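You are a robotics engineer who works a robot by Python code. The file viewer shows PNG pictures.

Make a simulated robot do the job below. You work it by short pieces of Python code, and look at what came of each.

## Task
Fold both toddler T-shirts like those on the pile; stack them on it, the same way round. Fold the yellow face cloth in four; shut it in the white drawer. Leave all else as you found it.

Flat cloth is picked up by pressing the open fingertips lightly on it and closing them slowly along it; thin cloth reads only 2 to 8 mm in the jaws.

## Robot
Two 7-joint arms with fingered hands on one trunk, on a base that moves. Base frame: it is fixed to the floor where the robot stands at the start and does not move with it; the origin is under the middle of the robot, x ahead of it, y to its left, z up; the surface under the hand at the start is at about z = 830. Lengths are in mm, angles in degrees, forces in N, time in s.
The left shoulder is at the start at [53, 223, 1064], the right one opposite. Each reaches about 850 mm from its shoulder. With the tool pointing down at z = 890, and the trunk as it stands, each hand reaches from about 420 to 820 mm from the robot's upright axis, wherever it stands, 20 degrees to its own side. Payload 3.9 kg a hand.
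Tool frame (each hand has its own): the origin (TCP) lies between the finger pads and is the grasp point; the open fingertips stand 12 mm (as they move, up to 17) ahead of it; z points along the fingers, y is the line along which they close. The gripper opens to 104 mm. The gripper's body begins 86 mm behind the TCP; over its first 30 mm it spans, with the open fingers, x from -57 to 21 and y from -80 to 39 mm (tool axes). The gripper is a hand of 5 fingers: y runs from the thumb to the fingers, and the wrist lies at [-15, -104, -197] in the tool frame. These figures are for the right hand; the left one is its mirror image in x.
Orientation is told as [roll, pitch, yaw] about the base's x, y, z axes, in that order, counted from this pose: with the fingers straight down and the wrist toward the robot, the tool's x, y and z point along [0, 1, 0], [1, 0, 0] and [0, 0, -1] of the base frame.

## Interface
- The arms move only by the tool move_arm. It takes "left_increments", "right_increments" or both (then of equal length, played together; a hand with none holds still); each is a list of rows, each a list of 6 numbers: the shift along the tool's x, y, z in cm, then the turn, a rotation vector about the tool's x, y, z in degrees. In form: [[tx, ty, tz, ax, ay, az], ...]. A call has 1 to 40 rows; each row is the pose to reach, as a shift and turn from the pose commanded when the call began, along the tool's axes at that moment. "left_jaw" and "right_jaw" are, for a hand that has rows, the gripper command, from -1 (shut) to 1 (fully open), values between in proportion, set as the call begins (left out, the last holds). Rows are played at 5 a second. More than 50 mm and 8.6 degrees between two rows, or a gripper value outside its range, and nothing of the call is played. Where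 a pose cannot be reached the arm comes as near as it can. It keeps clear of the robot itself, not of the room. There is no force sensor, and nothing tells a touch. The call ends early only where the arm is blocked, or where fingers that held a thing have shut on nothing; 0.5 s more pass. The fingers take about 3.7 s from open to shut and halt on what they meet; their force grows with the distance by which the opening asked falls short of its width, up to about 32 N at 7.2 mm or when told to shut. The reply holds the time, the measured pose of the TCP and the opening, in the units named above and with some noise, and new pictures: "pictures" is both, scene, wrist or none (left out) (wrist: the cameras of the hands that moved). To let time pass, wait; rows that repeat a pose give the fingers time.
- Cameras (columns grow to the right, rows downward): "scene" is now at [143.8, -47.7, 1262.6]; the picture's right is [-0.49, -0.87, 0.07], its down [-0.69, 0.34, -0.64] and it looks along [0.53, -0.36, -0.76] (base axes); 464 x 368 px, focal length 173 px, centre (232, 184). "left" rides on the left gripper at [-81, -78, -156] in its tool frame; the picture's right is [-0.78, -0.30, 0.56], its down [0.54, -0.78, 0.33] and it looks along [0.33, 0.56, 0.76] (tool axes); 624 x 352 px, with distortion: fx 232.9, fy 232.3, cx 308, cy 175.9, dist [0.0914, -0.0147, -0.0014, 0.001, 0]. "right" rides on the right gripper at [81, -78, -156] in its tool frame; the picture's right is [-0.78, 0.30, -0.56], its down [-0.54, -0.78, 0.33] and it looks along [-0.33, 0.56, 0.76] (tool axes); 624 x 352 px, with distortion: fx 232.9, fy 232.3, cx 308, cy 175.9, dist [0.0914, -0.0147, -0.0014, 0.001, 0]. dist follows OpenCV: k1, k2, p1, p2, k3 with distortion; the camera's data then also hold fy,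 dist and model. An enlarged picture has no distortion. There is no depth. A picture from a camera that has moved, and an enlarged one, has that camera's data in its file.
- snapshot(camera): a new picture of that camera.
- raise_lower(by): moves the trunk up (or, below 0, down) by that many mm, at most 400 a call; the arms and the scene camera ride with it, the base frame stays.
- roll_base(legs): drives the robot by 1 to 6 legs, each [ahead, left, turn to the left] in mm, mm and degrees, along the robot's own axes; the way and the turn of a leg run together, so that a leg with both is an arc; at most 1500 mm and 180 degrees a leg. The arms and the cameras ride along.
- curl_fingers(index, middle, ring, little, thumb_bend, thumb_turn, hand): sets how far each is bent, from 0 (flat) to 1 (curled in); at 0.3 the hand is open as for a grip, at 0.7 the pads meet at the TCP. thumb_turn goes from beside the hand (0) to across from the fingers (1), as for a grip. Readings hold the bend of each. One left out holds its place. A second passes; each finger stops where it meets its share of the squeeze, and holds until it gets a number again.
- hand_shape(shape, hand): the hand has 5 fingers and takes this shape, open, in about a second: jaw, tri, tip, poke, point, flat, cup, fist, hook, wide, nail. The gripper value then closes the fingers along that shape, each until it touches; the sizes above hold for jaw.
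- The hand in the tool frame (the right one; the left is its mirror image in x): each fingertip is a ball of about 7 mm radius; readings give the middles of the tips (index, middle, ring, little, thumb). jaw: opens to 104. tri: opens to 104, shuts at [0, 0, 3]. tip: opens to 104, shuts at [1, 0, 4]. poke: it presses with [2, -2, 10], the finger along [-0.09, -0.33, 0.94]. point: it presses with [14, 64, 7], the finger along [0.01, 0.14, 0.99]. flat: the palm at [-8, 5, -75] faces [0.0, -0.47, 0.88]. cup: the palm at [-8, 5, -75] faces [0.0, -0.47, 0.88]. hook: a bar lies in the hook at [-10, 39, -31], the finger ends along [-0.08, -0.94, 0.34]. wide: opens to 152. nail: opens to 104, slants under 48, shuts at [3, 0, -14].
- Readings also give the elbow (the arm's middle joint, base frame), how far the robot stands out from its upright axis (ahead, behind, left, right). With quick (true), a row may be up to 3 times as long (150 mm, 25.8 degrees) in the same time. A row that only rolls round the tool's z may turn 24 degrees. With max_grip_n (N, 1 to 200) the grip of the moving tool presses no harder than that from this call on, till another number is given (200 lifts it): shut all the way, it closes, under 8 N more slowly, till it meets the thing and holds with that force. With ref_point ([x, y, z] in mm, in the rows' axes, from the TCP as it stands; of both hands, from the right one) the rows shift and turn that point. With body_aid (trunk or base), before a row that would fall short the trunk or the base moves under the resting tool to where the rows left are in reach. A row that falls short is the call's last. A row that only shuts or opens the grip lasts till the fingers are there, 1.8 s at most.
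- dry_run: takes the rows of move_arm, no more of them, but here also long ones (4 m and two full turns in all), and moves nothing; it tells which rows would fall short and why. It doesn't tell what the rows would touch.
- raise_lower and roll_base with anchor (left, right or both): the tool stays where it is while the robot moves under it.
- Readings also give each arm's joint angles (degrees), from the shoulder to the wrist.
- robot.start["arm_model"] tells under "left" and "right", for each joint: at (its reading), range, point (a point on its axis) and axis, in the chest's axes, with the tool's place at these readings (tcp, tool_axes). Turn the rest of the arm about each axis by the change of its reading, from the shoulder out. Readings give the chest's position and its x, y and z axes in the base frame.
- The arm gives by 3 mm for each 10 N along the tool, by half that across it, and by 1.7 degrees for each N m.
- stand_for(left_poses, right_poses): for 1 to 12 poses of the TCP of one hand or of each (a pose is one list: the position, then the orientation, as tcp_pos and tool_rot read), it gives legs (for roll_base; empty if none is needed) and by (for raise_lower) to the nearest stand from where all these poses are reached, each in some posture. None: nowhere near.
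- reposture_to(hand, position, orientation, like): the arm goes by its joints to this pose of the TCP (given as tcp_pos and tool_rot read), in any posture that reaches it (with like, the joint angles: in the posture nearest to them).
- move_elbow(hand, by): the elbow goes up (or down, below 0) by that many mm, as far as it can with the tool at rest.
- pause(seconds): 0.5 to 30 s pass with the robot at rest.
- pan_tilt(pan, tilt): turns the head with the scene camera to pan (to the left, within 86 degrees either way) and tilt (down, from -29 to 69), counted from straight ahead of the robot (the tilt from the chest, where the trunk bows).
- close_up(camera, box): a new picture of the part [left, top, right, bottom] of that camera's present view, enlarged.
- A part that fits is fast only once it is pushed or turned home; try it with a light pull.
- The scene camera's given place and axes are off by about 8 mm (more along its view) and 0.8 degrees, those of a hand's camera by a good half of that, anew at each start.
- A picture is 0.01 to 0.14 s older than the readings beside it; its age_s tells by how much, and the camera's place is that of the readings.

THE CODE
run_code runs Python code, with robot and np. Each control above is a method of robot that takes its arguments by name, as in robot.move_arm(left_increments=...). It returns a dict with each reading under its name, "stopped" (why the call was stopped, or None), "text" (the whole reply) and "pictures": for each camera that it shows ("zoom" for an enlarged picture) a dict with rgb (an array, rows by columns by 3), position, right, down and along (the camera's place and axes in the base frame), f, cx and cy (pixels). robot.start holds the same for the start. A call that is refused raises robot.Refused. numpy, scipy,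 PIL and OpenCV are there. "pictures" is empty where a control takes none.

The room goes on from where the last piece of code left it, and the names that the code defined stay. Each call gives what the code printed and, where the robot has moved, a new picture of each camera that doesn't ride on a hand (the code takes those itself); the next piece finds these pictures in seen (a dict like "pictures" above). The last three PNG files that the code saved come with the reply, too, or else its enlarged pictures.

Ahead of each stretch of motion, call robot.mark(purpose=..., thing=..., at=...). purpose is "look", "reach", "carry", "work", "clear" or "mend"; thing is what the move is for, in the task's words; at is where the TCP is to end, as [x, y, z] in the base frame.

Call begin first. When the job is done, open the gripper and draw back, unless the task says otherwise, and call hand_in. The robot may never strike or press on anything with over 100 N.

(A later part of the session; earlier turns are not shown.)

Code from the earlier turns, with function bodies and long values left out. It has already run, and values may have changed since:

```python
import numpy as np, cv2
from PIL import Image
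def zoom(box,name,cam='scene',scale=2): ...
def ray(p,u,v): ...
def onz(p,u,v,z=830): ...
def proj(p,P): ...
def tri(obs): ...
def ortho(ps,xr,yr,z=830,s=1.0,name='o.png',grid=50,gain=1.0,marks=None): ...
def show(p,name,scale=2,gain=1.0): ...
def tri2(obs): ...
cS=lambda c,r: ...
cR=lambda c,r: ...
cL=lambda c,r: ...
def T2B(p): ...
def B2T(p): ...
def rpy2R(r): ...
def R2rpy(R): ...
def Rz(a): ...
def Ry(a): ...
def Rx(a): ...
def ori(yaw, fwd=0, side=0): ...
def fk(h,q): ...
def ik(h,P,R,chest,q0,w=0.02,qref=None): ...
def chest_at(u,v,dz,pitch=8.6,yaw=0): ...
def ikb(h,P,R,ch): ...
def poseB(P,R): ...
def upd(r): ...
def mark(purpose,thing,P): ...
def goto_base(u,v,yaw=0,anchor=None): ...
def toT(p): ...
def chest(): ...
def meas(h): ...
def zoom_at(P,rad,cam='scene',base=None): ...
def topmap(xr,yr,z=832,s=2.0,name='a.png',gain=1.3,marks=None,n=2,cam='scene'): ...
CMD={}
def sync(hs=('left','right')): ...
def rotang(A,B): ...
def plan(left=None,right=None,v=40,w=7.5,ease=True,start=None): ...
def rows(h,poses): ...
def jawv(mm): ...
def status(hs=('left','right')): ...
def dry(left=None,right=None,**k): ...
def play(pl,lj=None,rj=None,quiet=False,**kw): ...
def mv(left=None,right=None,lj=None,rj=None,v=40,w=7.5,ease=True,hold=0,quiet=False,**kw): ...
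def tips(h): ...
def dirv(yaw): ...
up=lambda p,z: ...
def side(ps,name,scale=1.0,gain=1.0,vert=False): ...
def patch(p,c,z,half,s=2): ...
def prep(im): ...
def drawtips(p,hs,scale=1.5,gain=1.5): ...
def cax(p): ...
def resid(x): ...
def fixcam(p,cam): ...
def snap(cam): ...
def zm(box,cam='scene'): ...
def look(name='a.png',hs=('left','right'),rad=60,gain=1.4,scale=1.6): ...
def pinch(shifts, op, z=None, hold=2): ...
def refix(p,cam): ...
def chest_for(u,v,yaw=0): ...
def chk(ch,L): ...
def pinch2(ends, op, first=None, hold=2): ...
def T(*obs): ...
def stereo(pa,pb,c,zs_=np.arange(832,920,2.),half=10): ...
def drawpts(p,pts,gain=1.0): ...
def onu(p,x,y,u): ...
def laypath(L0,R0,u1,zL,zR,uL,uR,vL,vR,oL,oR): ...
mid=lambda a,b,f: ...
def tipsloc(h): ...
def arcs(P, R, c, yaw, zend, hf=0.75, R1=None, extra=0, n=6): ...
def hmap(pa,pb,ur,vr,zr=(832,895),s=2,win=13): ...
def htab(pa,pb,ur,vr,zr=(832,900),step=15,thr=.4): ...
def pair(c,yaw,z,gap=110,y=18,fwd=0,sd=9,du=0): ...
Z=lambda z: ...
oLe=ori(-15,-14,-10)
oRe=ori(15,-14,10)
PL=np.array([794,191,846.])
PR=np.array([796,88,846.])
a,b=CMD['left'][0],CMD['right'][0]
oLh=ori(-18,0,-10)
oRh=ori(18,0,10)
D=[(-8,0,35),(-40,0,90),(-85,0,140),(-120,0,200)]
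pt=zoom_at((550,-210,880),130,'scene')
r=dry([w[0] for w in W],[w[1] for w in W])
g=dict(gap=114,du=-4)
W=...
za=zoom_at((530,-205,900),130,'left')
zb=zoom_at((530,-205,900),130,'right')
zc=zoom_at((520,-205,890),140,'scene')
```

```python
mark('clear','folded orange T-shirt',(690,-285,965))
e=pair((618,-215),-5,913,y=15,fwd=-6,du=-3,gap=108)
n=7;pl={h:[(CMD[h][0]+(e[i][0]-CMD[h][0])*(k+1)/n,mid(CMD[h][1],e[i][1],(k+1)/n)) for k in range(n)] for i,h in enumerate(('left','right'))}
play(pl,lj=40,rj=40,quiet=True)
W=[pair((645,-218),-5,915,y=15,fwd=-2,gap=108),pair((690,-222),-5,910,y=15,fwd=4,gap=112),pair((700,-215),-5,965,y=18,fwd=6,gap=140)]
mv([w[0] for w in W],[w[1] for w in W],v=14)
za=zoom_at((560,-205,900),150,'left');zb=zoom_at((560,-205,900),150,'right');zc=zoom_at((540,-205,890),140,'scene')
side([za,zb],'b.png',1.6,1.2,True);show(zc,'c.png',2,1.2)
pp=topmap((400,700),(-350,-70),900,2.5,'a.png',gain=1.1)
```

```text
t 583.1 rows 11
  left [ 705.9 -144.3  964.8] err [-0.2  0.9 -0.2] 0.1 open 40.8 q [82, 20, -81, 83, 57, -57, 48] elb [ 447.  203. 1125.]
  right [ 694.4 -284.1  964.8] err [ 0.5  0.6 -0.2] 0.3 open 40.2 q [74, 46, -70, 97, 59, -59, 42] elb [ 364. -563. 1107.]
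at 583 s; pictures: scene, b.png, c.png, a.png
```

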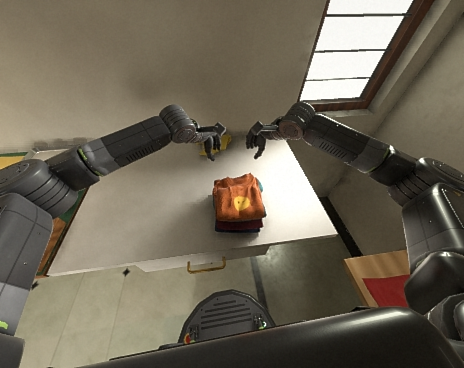

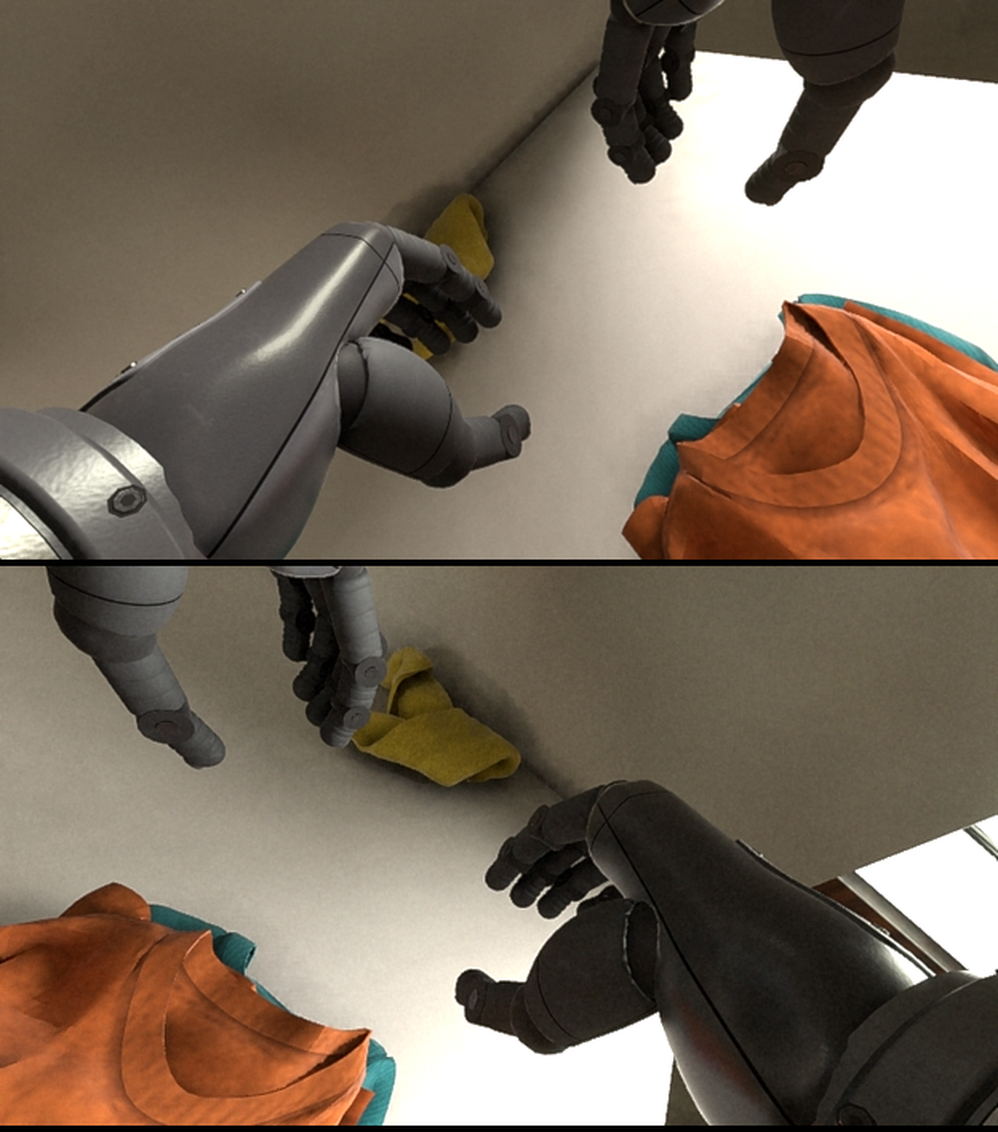

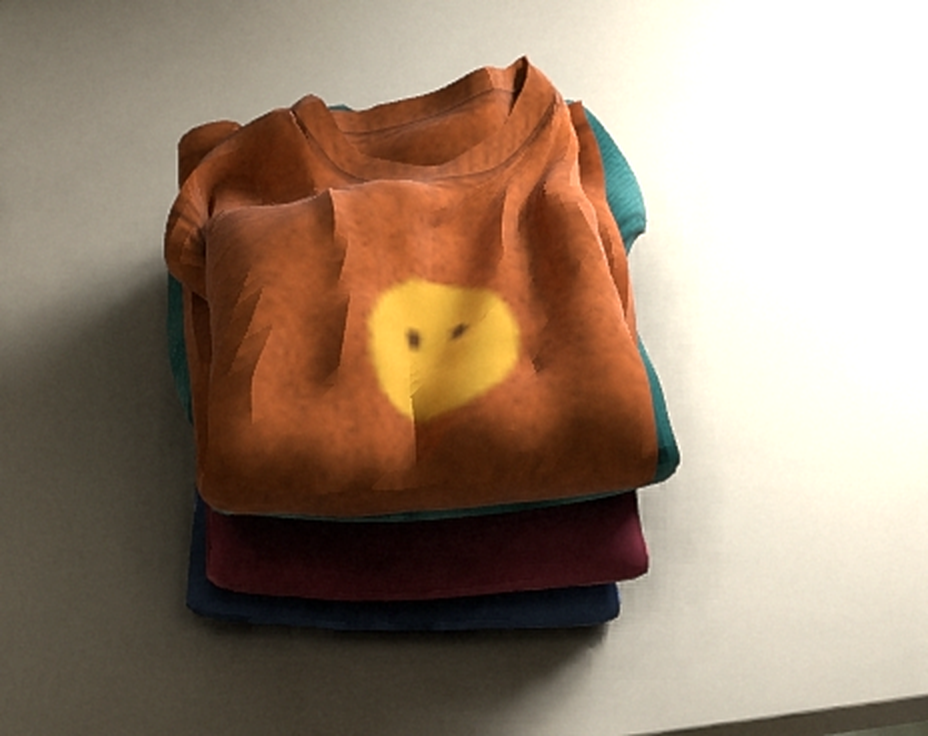

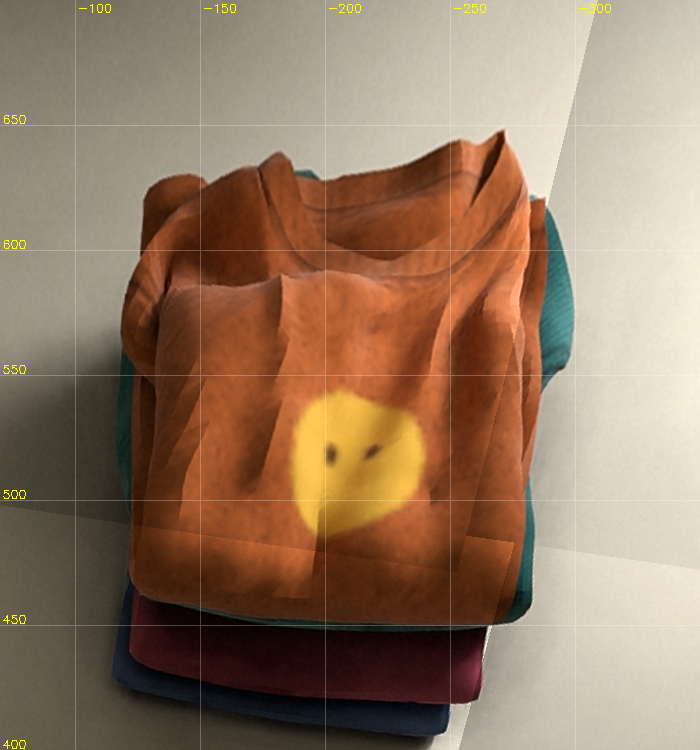

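```python
y0=zoom_at((910,-140,860),110,'right')
mark('reach','yellow face cloth corner',(835,-50,900))
goto_base(168,-20);sync()
Lw=[((800,-30,935),ori(-35,8,0))];Rw=[((735,-230,985),ori(30,8,0))]
mv(Lw,Rw,v=30)
ya=zoom_at((900,-130,860),120,'left');yb=zoom_at((910,-140,860),110,'right');yc=zoom_at((910,-140,860),110,'scene')
side([y0,yb],'b.png',1.6,1.7,True);side([ya],'a.png',1.6,1.7,True);show(yc,'c.png',2,1.7)
```

```text
base [165. -17.   0.] 0.3 None
t 586.4 rows 4
  left [800.5 -30.2 935.1] err [ 0.5 -0.2  0.1] 0.4 open 40.8 q [82, 17, -82, 70, 62, -48, 24] elb [ 498.  285. 1119.]
  right [ 735.2 -230.3  985.2] err [ 0.2 -0.3  0.2] 0.3 open 40.2 q [76, 54, -68, 98, 71, -55, 14] elb [ 390. -490. 1123.]
at 586 s; pictures: scene, b.png, a.png, c.png
```

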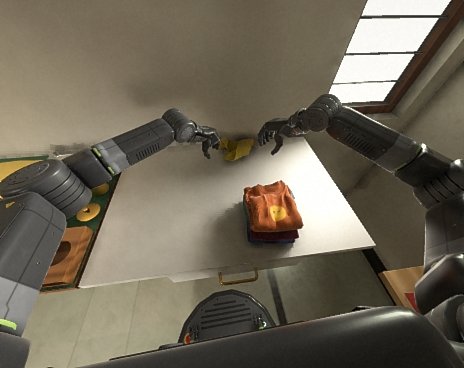

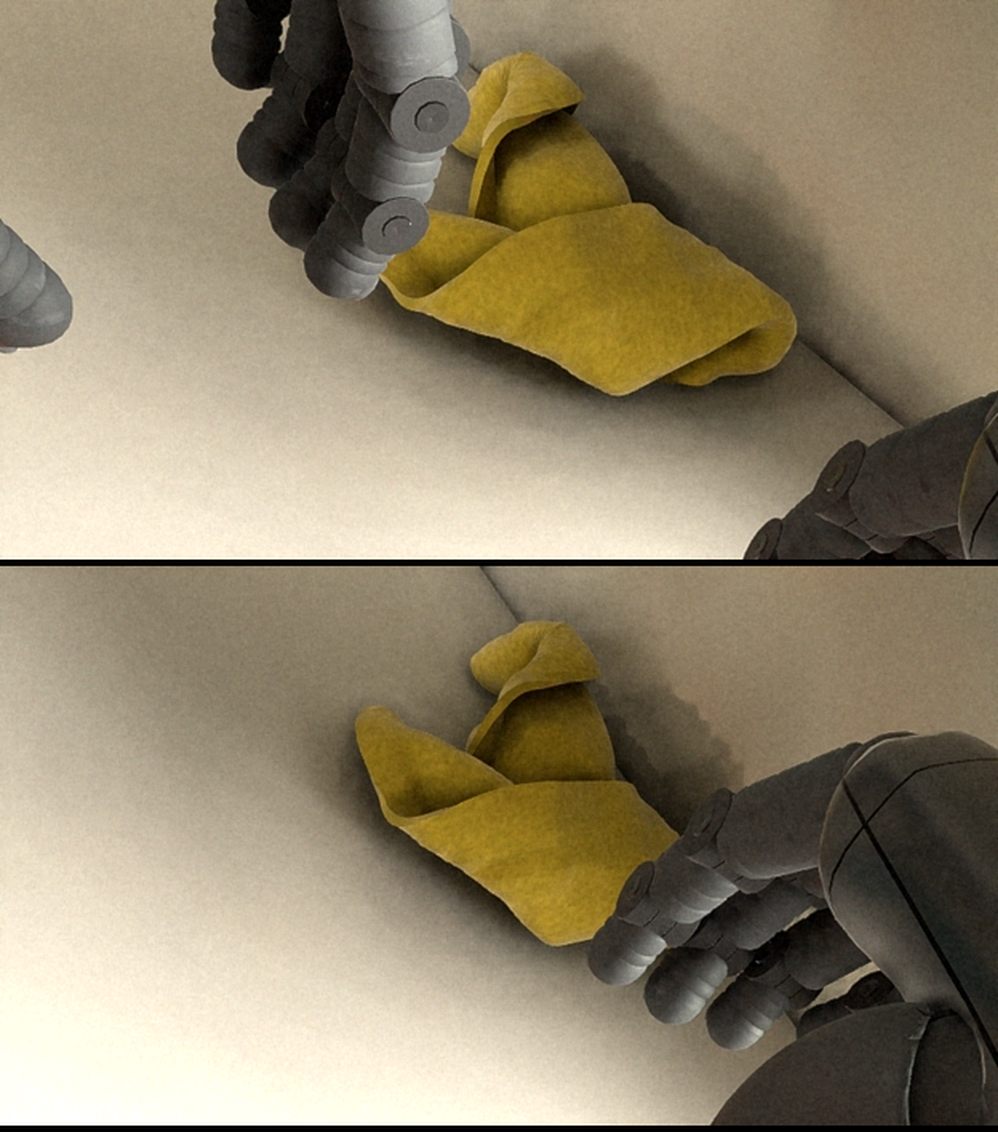

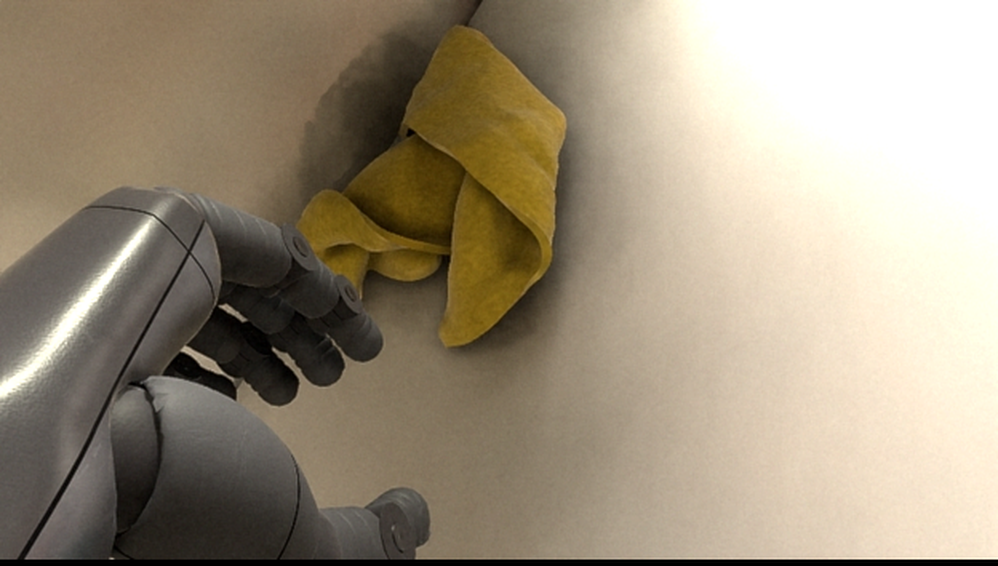

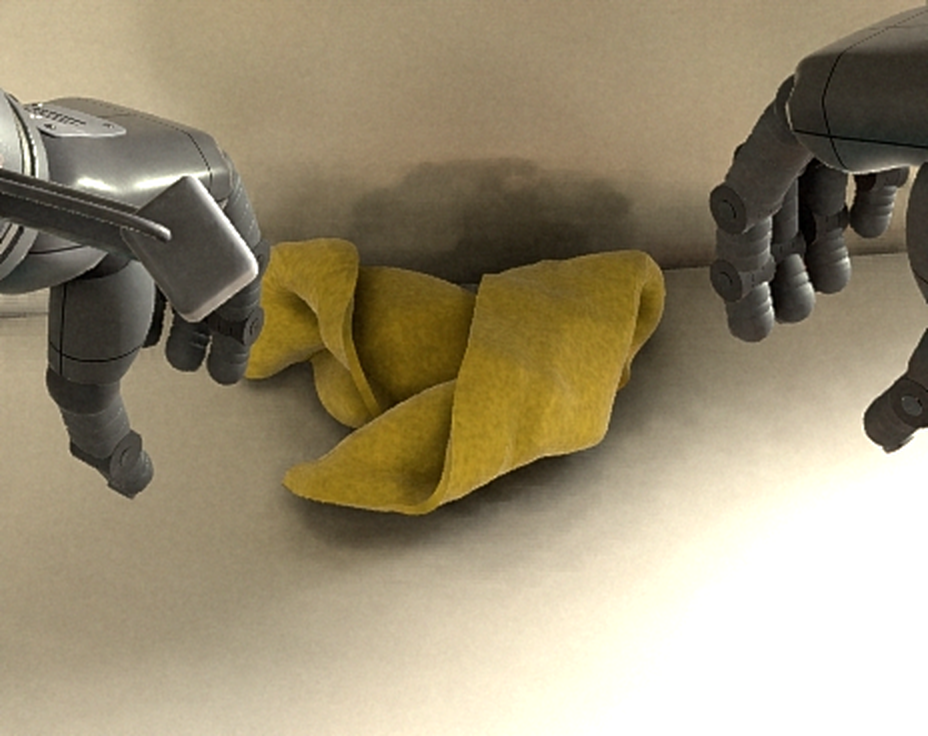

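```python
P1=T((yb,370,707-570,1.6),(ya,449,347,1.6),(yc,285,483,2))
T((yb,395,825-570,1.6),(ya,548,262,1.6),(yc,425,512,2))
T((yb,635,783-570,1.6),(ya,405,125,1.6),(yc,485,275,2))
htab(ya,yb,(835,915),(-150,-50),step=8)
ortho([ya],(820,940),(-170,-40),840,4,'a.png',gain=1.7);ortho([yb],(820,940),(-170,-40),840,4,'c.png',gain=1.7)
side([np.array(Image.open('a.png').convert('RGB')),np.array(Image.open('c.png').convert('RGB'))],'a.png',1,1)
for yw,fw in ((-60,8),(-45,8),(-75,8)):
    r=dry([((868,-88,846),ori(yw,fw,0)),((876,-102,846),ori(yw,fw+8,0))],None);print(yw,r['text'][:80])
```

```text
[858.9 -70.3 844.9] [1.1, 0.3, 1.0]
[ 833.1 -122.8  847.3] [0.8, 0.9, 1.3]
[ 926.8 -158.6  884.8] [2.4, 1.7, 1.3]
    -53 -61 -69 -77 -85 -93 -101 -109 -117 -125 -133 -141
911   .   .  21  49   4   4  54  55  44  34  49  51
903   .   .   .   .   4   4  52  53  45  35   .  54
895   .   .   .   .   .   .  39  39  34  36   .  54
887   .   .   6   8   .  37  36  36  32  34  55  55
879   .  10  10  11   .  20  24  32  33  35  56  56
871   .   .   .  14  15  22  24  29  32  36  55  55
863   .  11  12   .   .   .   0  22  34   .   .  54
855   .  11  13  14   .   8  28  31  11  44  47  48
847   .  12  14  16  18  15  12  17  16  37  40  18
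839   .   .  14  18  20  17  13  20  14  32  16  18
dry 6 left hand would fall short: row 3, 4, 5, 6 (row 3: the arm is stretched; short by 3.0 mm and 1.0 degrees; the last pose is in reach with the trunk moved by -200.0 mm; with body_aid the robot looks for a place from which the rows are in reach)
left fingertips at the last pose, as now bent (base frame): [[805.0, -388.0, 850.0], [822.0, -385.0, 850.0], [838.0, -381.0, 854.0], [853.0, -376.0, 866.0], [799.0, -335.0, 836.0]]
-60 left hand would fall short: row 3, 4, 5, 6 (row 3: the arm is stretched; short b
dry 6 left hand would fall short: row 4, 5, 6 (row 4: the arm is stretched; short by 14.0 mm and 2.0 degrees; the last pose is in reach with the trunk moved by -150.0 mm; with body_aid the robot looks for a place from which the rows are in reach)
left fingertips at the last pose, as now bent (base frame): [[812.0, -388.0, 850.0], [827.0, -380.0, 850.0], [842.0, -372.0, 854.0], [855.0, -363.0, 866.0], [793.0, -338.0, 836.0]]
-45 left hand would fall short: row 4, 5, 6 (row 4: the arm is stretched; short by 1
dry 8 left hand would fall short: row 4, 5, 6, 7, 8 (row 4: the arm is stretched; short by 6.0 mm and 2.0 degrees; the last pose is in reach with the trunk moved by -200.0 mm; with body_aid the robot looks for a place from which the rows are in reach)
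left fingertips at the last pose, as now bent (base frame): [[798.0, -388.0, 850.0], [815.0, -388.0, 850.0], [832.0, -389.0, 854.0], [847.0, -388.0, 866.0], [806.0, -335.0, 836.0]]
-75 left hand would fall short: row 4, 5, 6, 7, 8 (row 4: the arm is stretched; shor
at 586 s; pictures: scene, c.png, a.png
```

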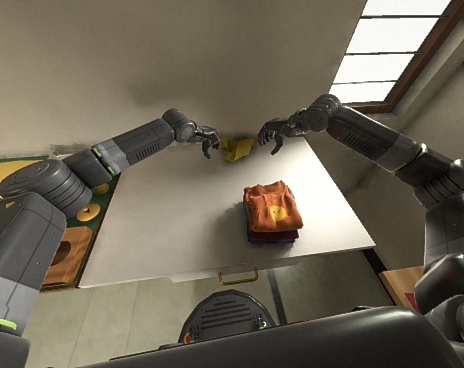

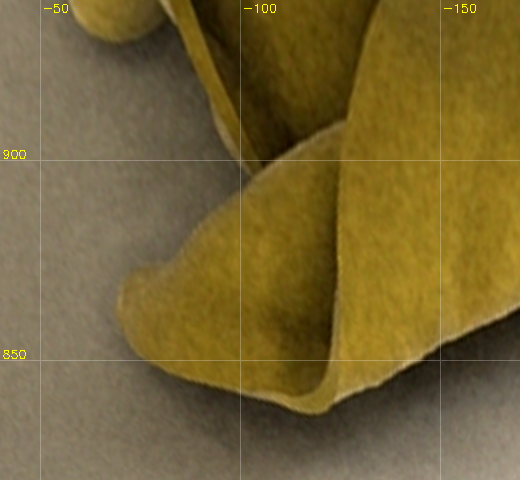

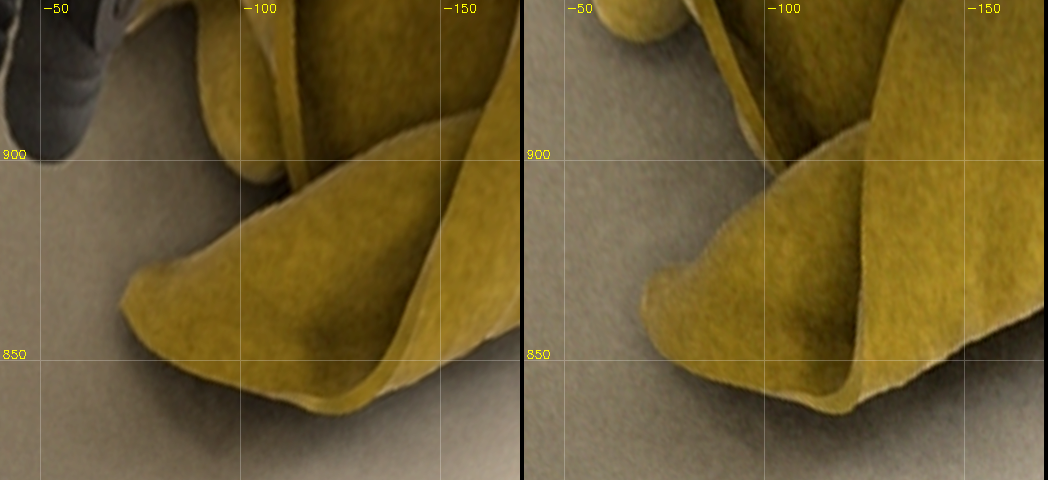

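```python
oY=ori(-15,5,0);PY=np.array([861,-84,844.8])
W=[(PY+(-12,12,45),oY),(PY+(-2,3,16),oY),(PY,oY)]
r=dry(W,None);print(r['text'][:100])
if 'every row' in r['text']:
    mv(W,lj=42,v=18,hold=1)
    print(tips('left')[[0,1,4]].round(1))
    za=zoom_at(meas('left')[0],50,'left')
    pinch2({'left':(PY+(0,0,.3),oY)},42)
    mark('carry','yellow face cloth',(800,-40,960))
    mv([(PY+(-10,4,35),oY),((815,-50,950),ori(-22,10,4))],v=22)
    zb=zoom_at(meas('left')[0],80,'left');side([za,zb],'b.png',1.6,1.6,True)
    yc=zoom_at((870,-100,890),130,'scene');show(yc,'c.png',2,1.7)
```

```text
dry 5 every row is in reach
left fingertips at the last pose, as now bent (base frame): [[816.0, -359.0, 843.0], [825.0, -344.0, 843.0], [835.0, -330.0, 847.0], [844.0, -318.0, 860.0], [773.0, -324.0, 840.0]]
every row is in reach
left fingertips at the last pose, as now bent (base frame): [[816.0, -359.0, 8
t 588.7 rows 10
  left [862.1 -84.8 845. ] err [ 1.1 -0.8  0.2] 0.3 open 42.6 q [77, -16, -81, 15, 57, -39, 25] elb [ 483.  100. 1096.]
[[887.8 -98.  843.3]
 [892.7 -81.  843.7]
 [834.3 -76.8 839.3]]
t 592.9 rows 9
  left [862.9 -84.9 844.4] err [ 1.9 -0.9 -0.7] 0.2 open 0.0 q [77, -16, -81, 14, 57, -39, 25] elb [ 483.   99. 1096.]
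t 594.6 rows 7
  left [815.1 -50.  950.1] err [ 0.1 -0.   0.1] 0.3 open 0.0 q [85, 10, -87, 68, 47, -55, 47] elb [ 508.  248. 1135.]
at 595 s; pictures: scene, b.png, c.png
```

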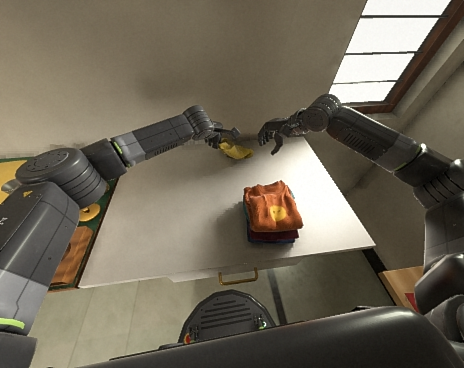

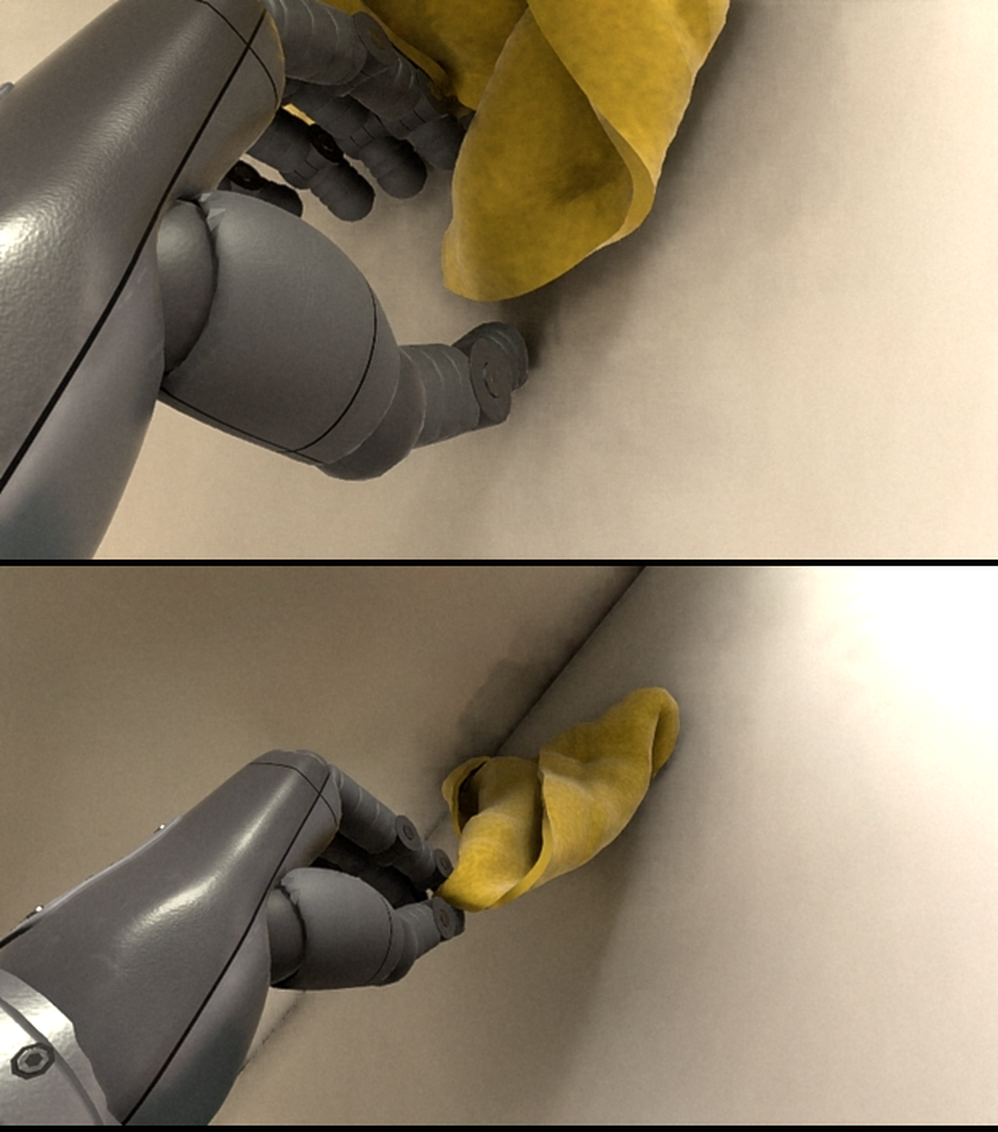

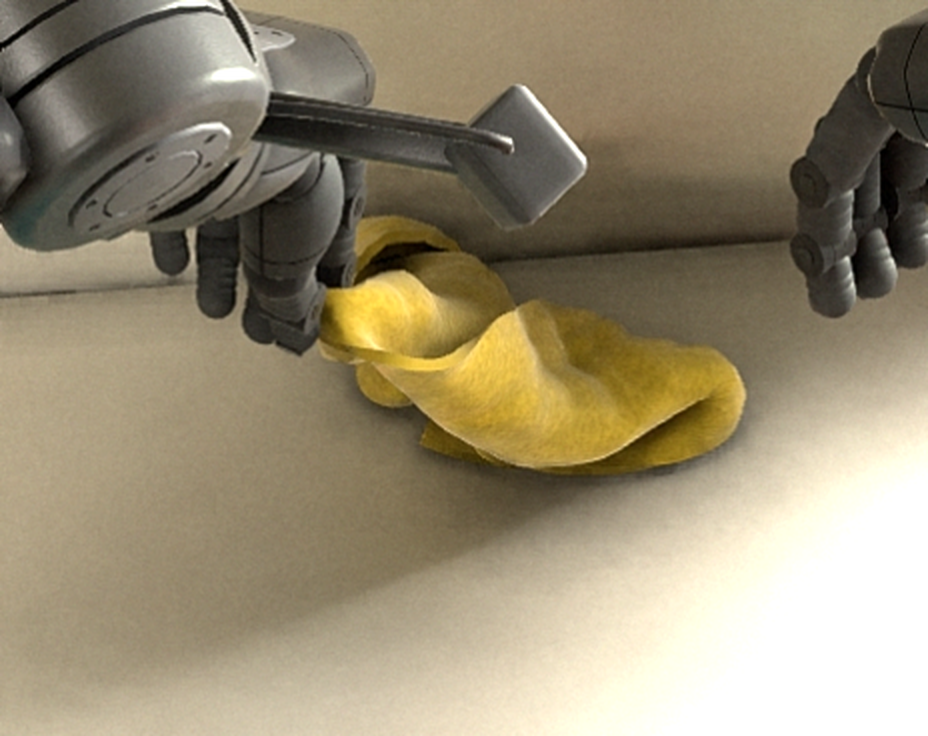

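```python
Lw=[((770,-10,1080),ori(-35,16,14)),((710,15,1200),ori(-48,22,24)),((680,25,1280),ori(-56,26,32))]
Rw=[((705,-235,1010),ori(22,8,20)),((675,-235,1040),ori(10,8,42)),((655,-225,1050),ori(0,6,62))]
r=dry(Lw,Rw);print(r['text'][:100])
mark('carry','yellow face cloth',(680,130,1280))
mv(Lw,Rw,rj=80,v=35)
goto_base(165,90);sync()
ya=zoom_at(meas('left')[0]-(0,0,180),150,'left');yb=snap('right');yc=zm([110,10,310,200],'scene')
side([ya,yb],'b.png',1.6,1.5,True);show(yc,'c.png',2,1.5);status()
```

```text
dry 11 every row is in reach
left fingertips at the last pose, as now bent (base frame): [[657.0, -191.0, 1275.0], [663.0, -170.0, 1281.0], [677.0, -166.0, 1292.0], [681.0, -159.0, 1310.0], [656.0, -178.0, 1275.0]]
right fingertips at the last pose, as now bent (base frame): [[585.0, -413.0, 1056.0], [584.0, -421.0, 1041.0], [583.0, -431.0, 1029.0], [580.0, -450.0, 1021.0], [532.0, -400.0, 1046.0]]
every row is in reach
left fingertips at the last pose, as now bent (base frame): [[657.0, -191.0, 1
t 597.9 rows 12
  left [ 679.7   25.1 1279.9] err [-0.3  0.1 -0.1] 0.3 open 0.0 q [114, 36, -74, 108, 64, -63, 23] elb [ 437.  389. 1280.]
  right [ 654.7 -225.4 1049.4] err [-0.3 -0.4 -0.6] 0.1 open 80.4 q [54, 75, -55, 110, 119, -24, 26] elb [ 275. -549. 1120.]
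base [164.  93.   0.] 0.1 None
  left [ 679.6  128.2 1279.8] err [0. 0. 0.] 0.0 open 0.0 q [114, 36, -74, 109, 63, -63, 23] elb [ 439.  495. 1279.]
  right [ 653.5 -121.6 1049.6] err [0. 0. 0.] 0.0 open 80.4 q [54, 75, -55, 110, 119, -24, 26] elb [ 272. -443. 1120.]
at 600 s; pictures: scene, b.png, c.png
```

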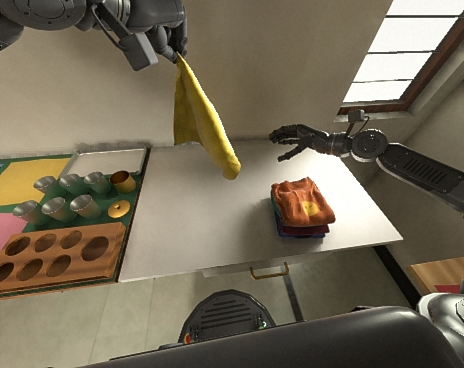

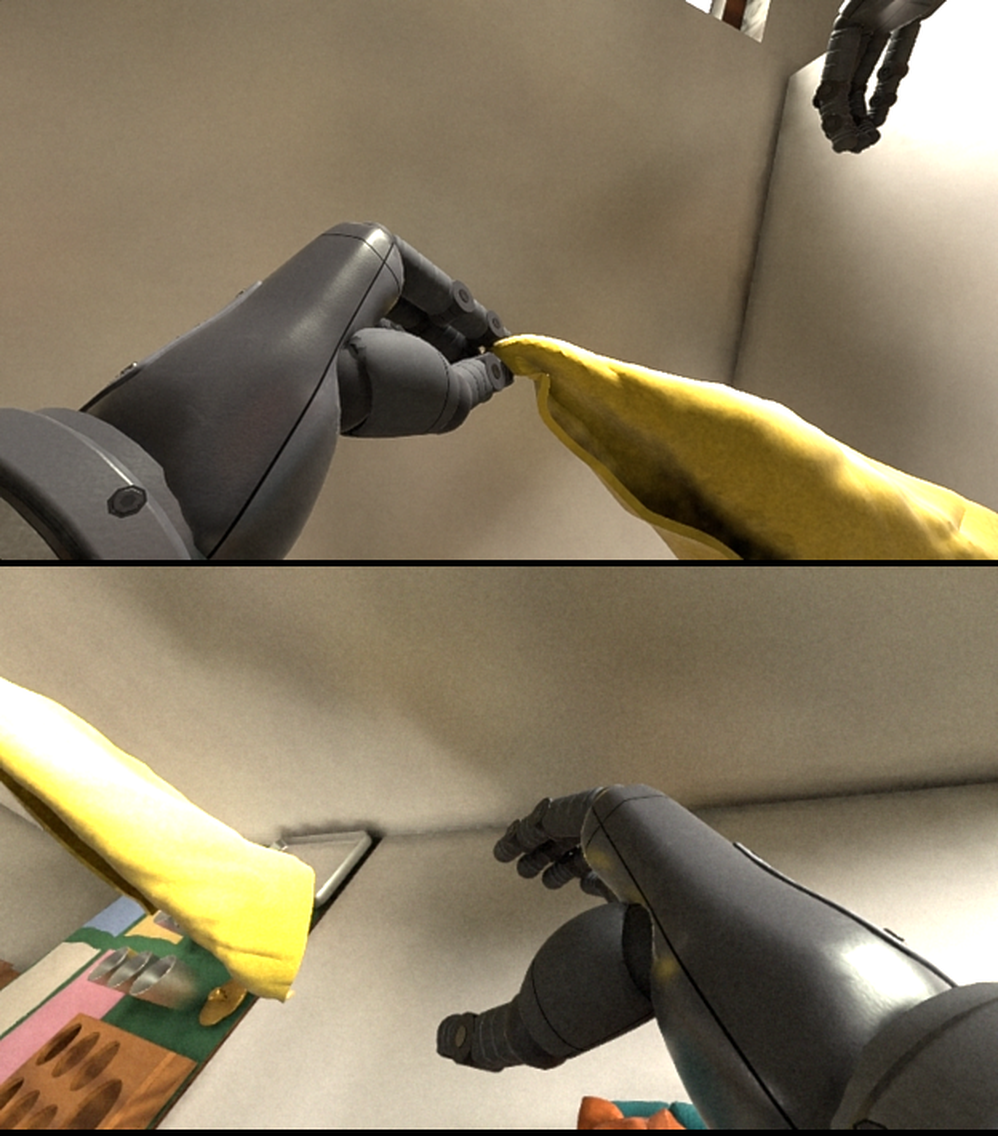

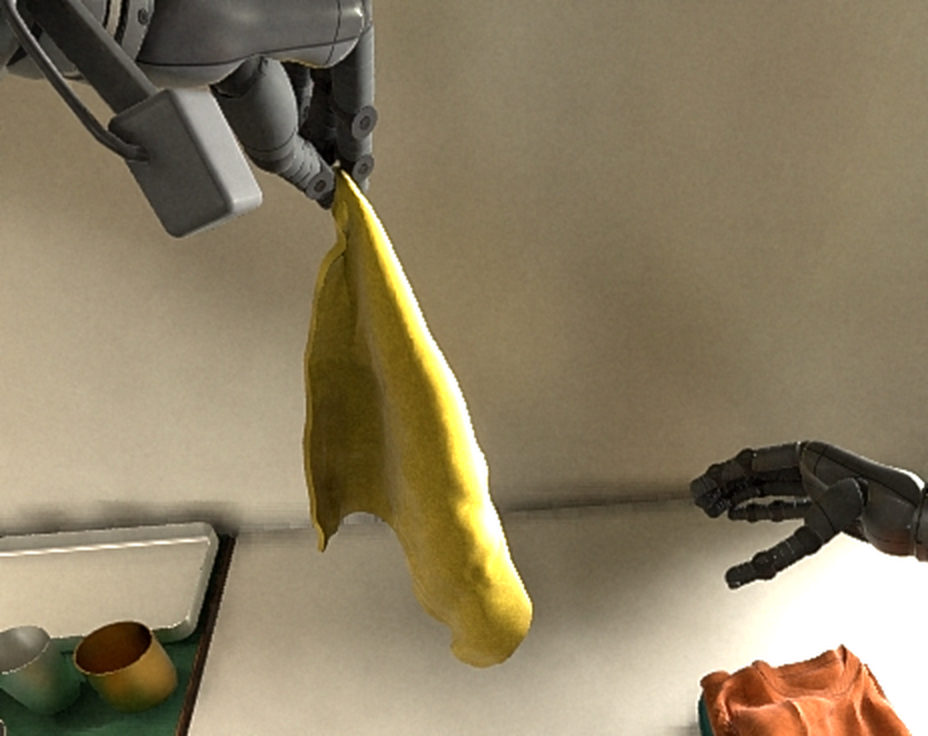

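```python
ya=snap('left');yb=zm([0,40,300,300],'right');yc=zm([150,40,270,190],'scene')
side([ya,yb],'b.png',1.6,1.0,True);show(yc,'c.png',2,1.3)
print(yb['rgb'].shape,yc['rgb'].shape)
for n_,(x,y) in dict(c=(175,145),bot=(231,180)).items():
    ps=snap('scene');print(n_,onu(ps,x,y,680).round(),onu(ps,x,y,620).round())
```

```text
(350, 624, 3) (368, 464, 3)
c [ 680.  180. 1068.] [ 620.  165. 1112.]
bot [680.  14. 887.] [620.  23. 956.]
at 605 s; pictures: b.png, c.png
```

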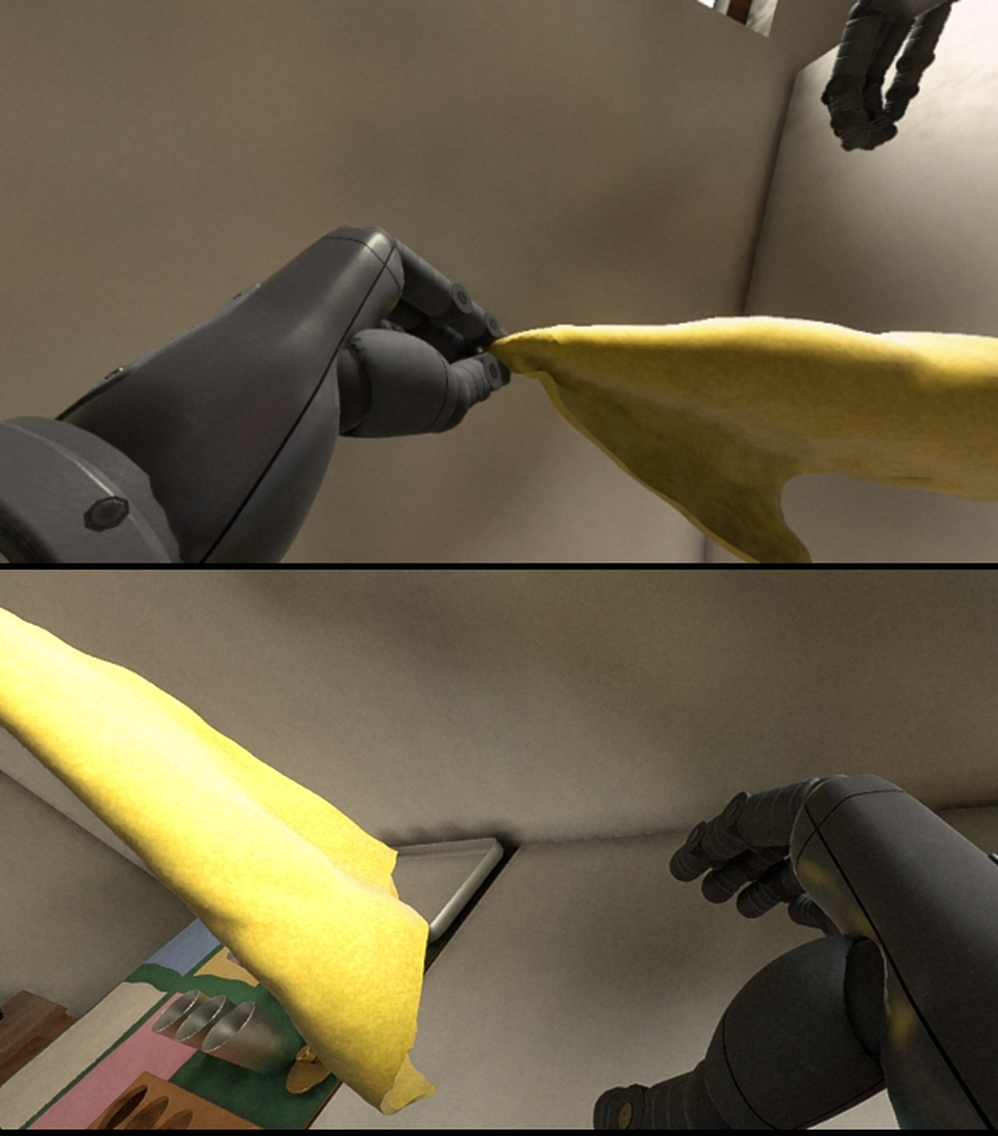

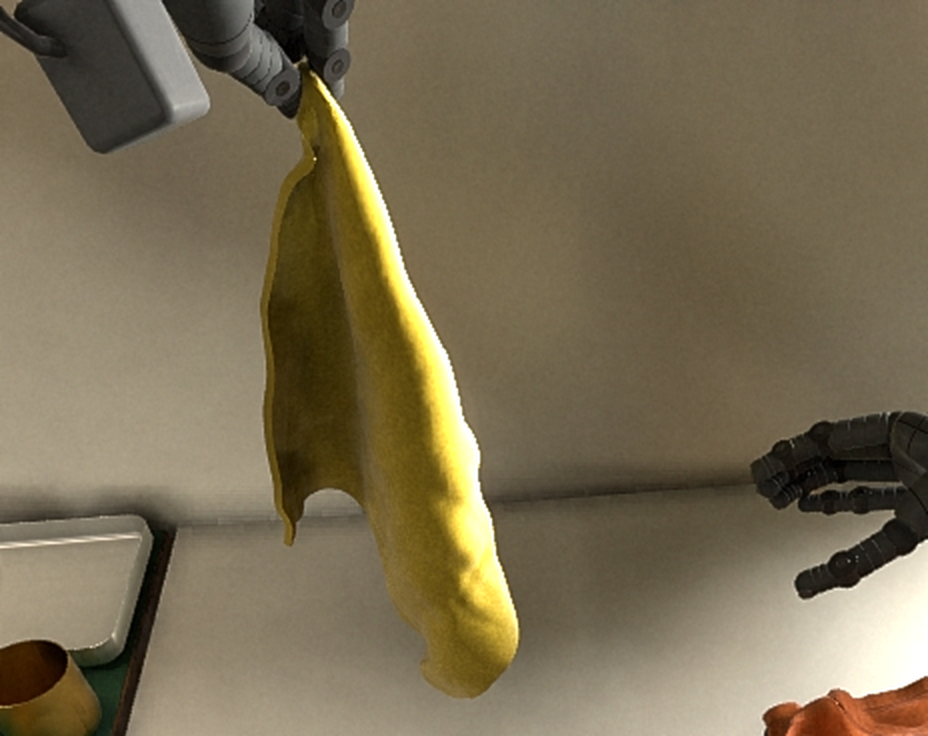

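```python
mark('reach','yellow face cloth second corner',(735,0,1050))
upd(robot.pause(seconds=3))
v1=zm([0,40,300,300],'right');s1=zm([150,40,270,190],'scene')
W=[((720,-70,1040),ori(4,6,70)),((750,-40,1035),ori(8,5,76))]
r=dry(None,W);print(r['text'][:100])
mv([],W,v=25,hold=2)
v2=zm([0,20,340,330],'right');s2=zm([150,40,270,190],'scene');l2=snap('left')
side([v1,v2],'b.png',1.6,0.9,True);side([s1,s2],'c.png',1.1,1.3);show(l2,'a.png',1.6,1.2)
```

```text
dry 5 every row is in reach
right fingertips at the last pose, as now bent (base frame): [[750.0, -265.0, 1044.0], [751.0, -270.0, 1028.0], [752.0, -278.0, 1013.0], [750.0, -296.0, 1001.0], [657.0, -252.0, 1030.0]]
every row is in reach
right fingertips at the last pose, as now bent (base frame): [[750.0, -265.0, 
t 611.1 rows 9
  right [ 750.5  -39.2 1034.6] err [ 0.5  0.8 -0.4] 0.2 open 80.4 q [54, 44, -48, 79, 129, -39, 9] elb [ 386. -350. 1033.]
at 611 s; pictures: scene, b.png, c.png, a.png
```

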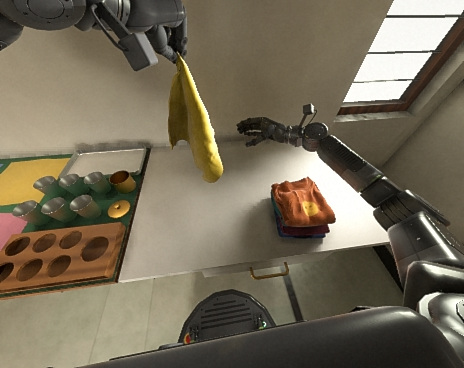

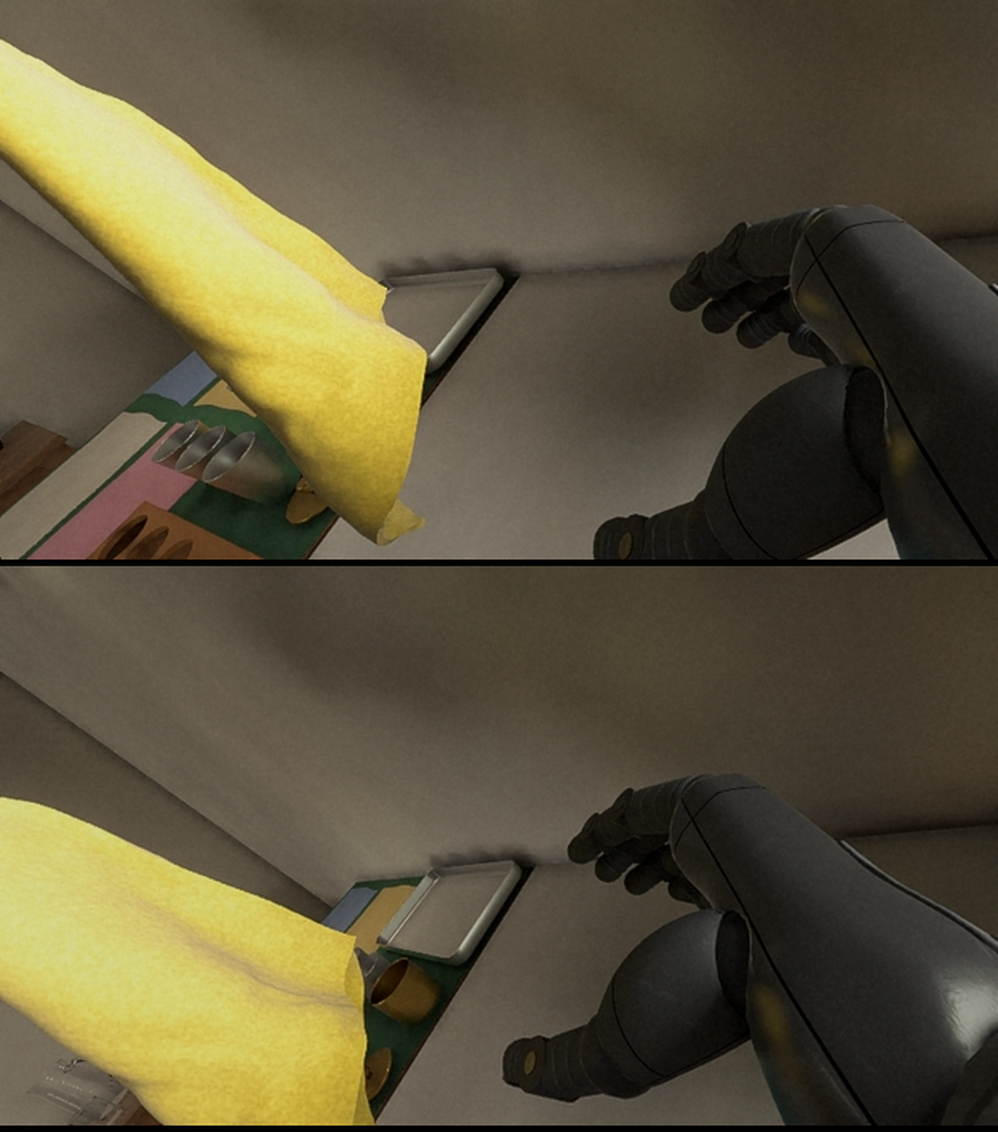

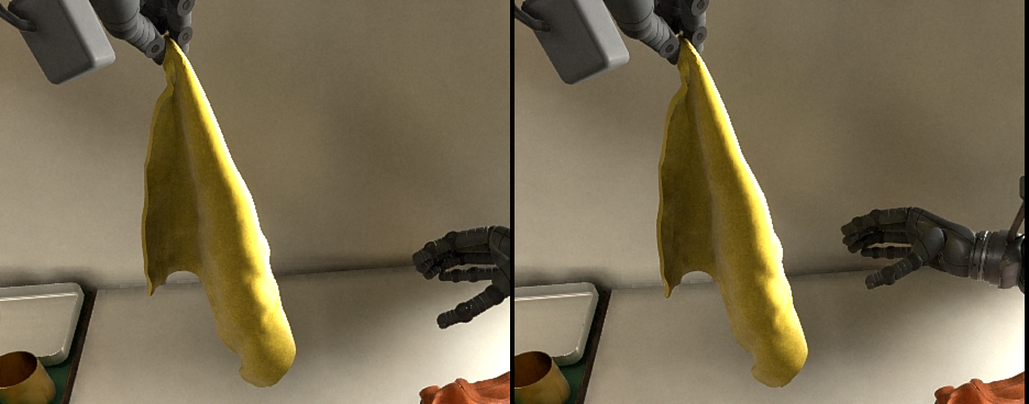

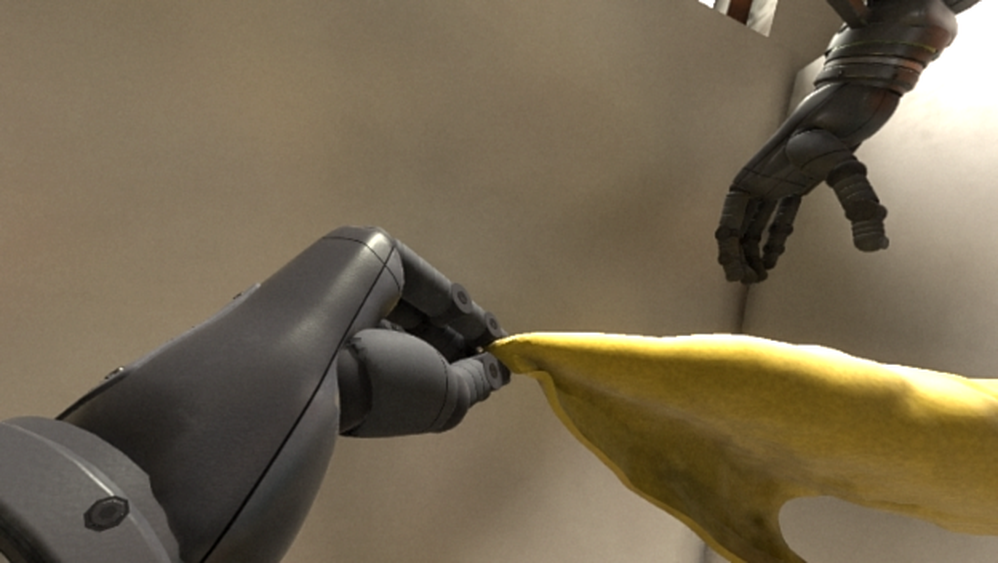

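```python
C2=T((v1,387,288,1.6),(v2,355,937-566,1.6))
D2=T((v1,425,352,1.6),(v2,364,1020-566,1.6))
E2=T((v1,381,315,1.6),(v2,349,985-566,1.6))
print(np.linalg.norm(C2-meas('left')[0]))
v3=zoom_at(C2,45,'right');show(v3,'a.png',1.6,0.9)
print(proj(s2,np.array([C2,D2,E2]))*1.1, v2['position'])
print(onu(s2,150/1.1,296/1.1,660),onu(s2,268/1.1,250/1.1,700))
```

```text
[ 726.3  131.1 1056.4] [1.2, 1.2]
[ 687.5   71.1 1039.1] [4.0, 4.0]
[ 700.6  109.2 1051.4] [2.8, 2.8]
228.26369982706788
[[208.44296959 263.35838432]
 [263.44077114 291.76998642]
 [228.57475013 278.79731131]] [ 687.71168141 -177.9460258  1147.0192377 ]
[ 660.          189.81582532 1067.82672175] [ 700.           61.67882907 1085.59978962]
at 615 s; pictures: a.png
```

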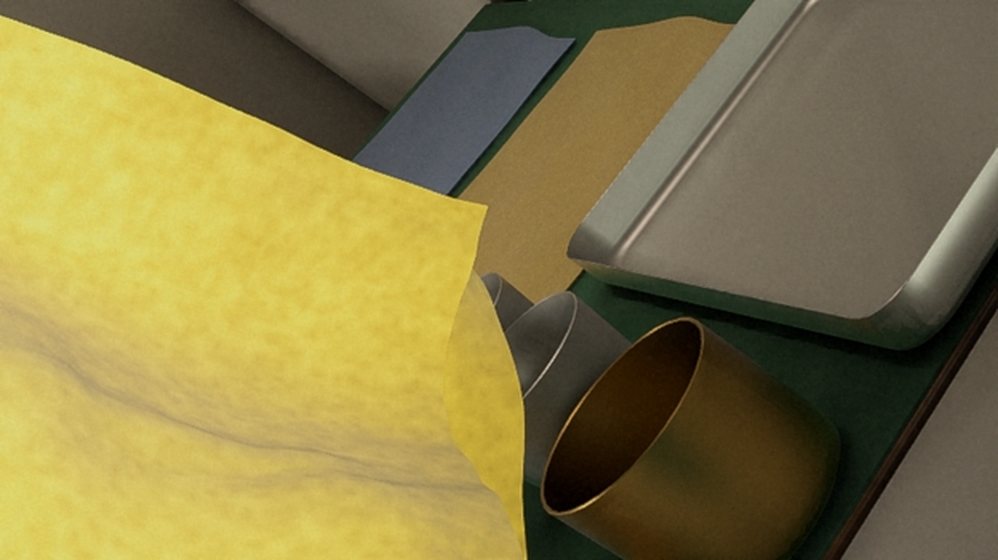

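```python
Lw=[((590,160,1265),ori(-62,18,20)),((530,185,1215),ori(-66,12,10)),((590,160,1120),ori(-62,10,6)),((700,105,985),ori(-58,8,2)),((775,65,890),ori(-55,6,0)),((792,56,856),ori(-55,5,0))]
Rw=[((730,-110,1030),ori(14,6,55)),((700,-170,1020),ori(22,6,35)),((700,-200,1010),ori(30,6,15)),((720,-200,1000),ori(35,6,5)),((730,-190,990),ori(40,6,0)),((730,-190,990),ori(40,6,0))]
r=dry(Lw,Rw);print(r['text'][:200])
if 'every row' in r['text']:
    mark('work','yellow face cloth',Lw[-1][0])
    mv(Lw,Rw,v=26)
    ps=topmap((420,900),(-80,360),840,1.8,'a.png',gain=1.2)
    ya=snap('left');yb=snap('right');side([ya,yb],'b.png',1.6,1.2,True)
```

```text
dry 19 every row is in reach
left fingertips at the last pose, as now bent (base frame): [[768.0, -195.0, 851.0], [780.0, -175.0, 856.0], [799.0, -175.0, 855.0], [813.0, -172.0, 868.0], [770.0, -182.0, 853.0]]
right fingertips at the last pose, as now bent (base frame): [[681.0, -376.0, 991.0], [687.0, -392.0, 991.0], [694.0, -407.0, 995.0], [698.0, -422.0, 1010.0], [595.0, -418.0, 982.0]]
every row is in reach
left fingertips at the last pose, as now bent (base frame): [[768.0, -195.0, 851.0], [780.0, -175.0, 856.0], [799.0, -175.0, 855.0], [813.0, -172.0, 868.0], [770.0, -182.0, 853.0
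t 620.8 rows 26
  left [792.3  56.  855.7] err [ 0.3 -0.  -0.3] 0.3 open 0.0 q [76, 10, -83, 53, 87, -43, -19] elb [ 499.  354. 1083.]
  right [ 730.1 -189.9  990.1] err [0.1 0.1 0.1] 0.2 open 80.4 q [73, 58, -61, 88, 89, -60, -14] elb [ 369. -399. 1119.]
at 621 s; pictures: scene, a.png, b.png
```

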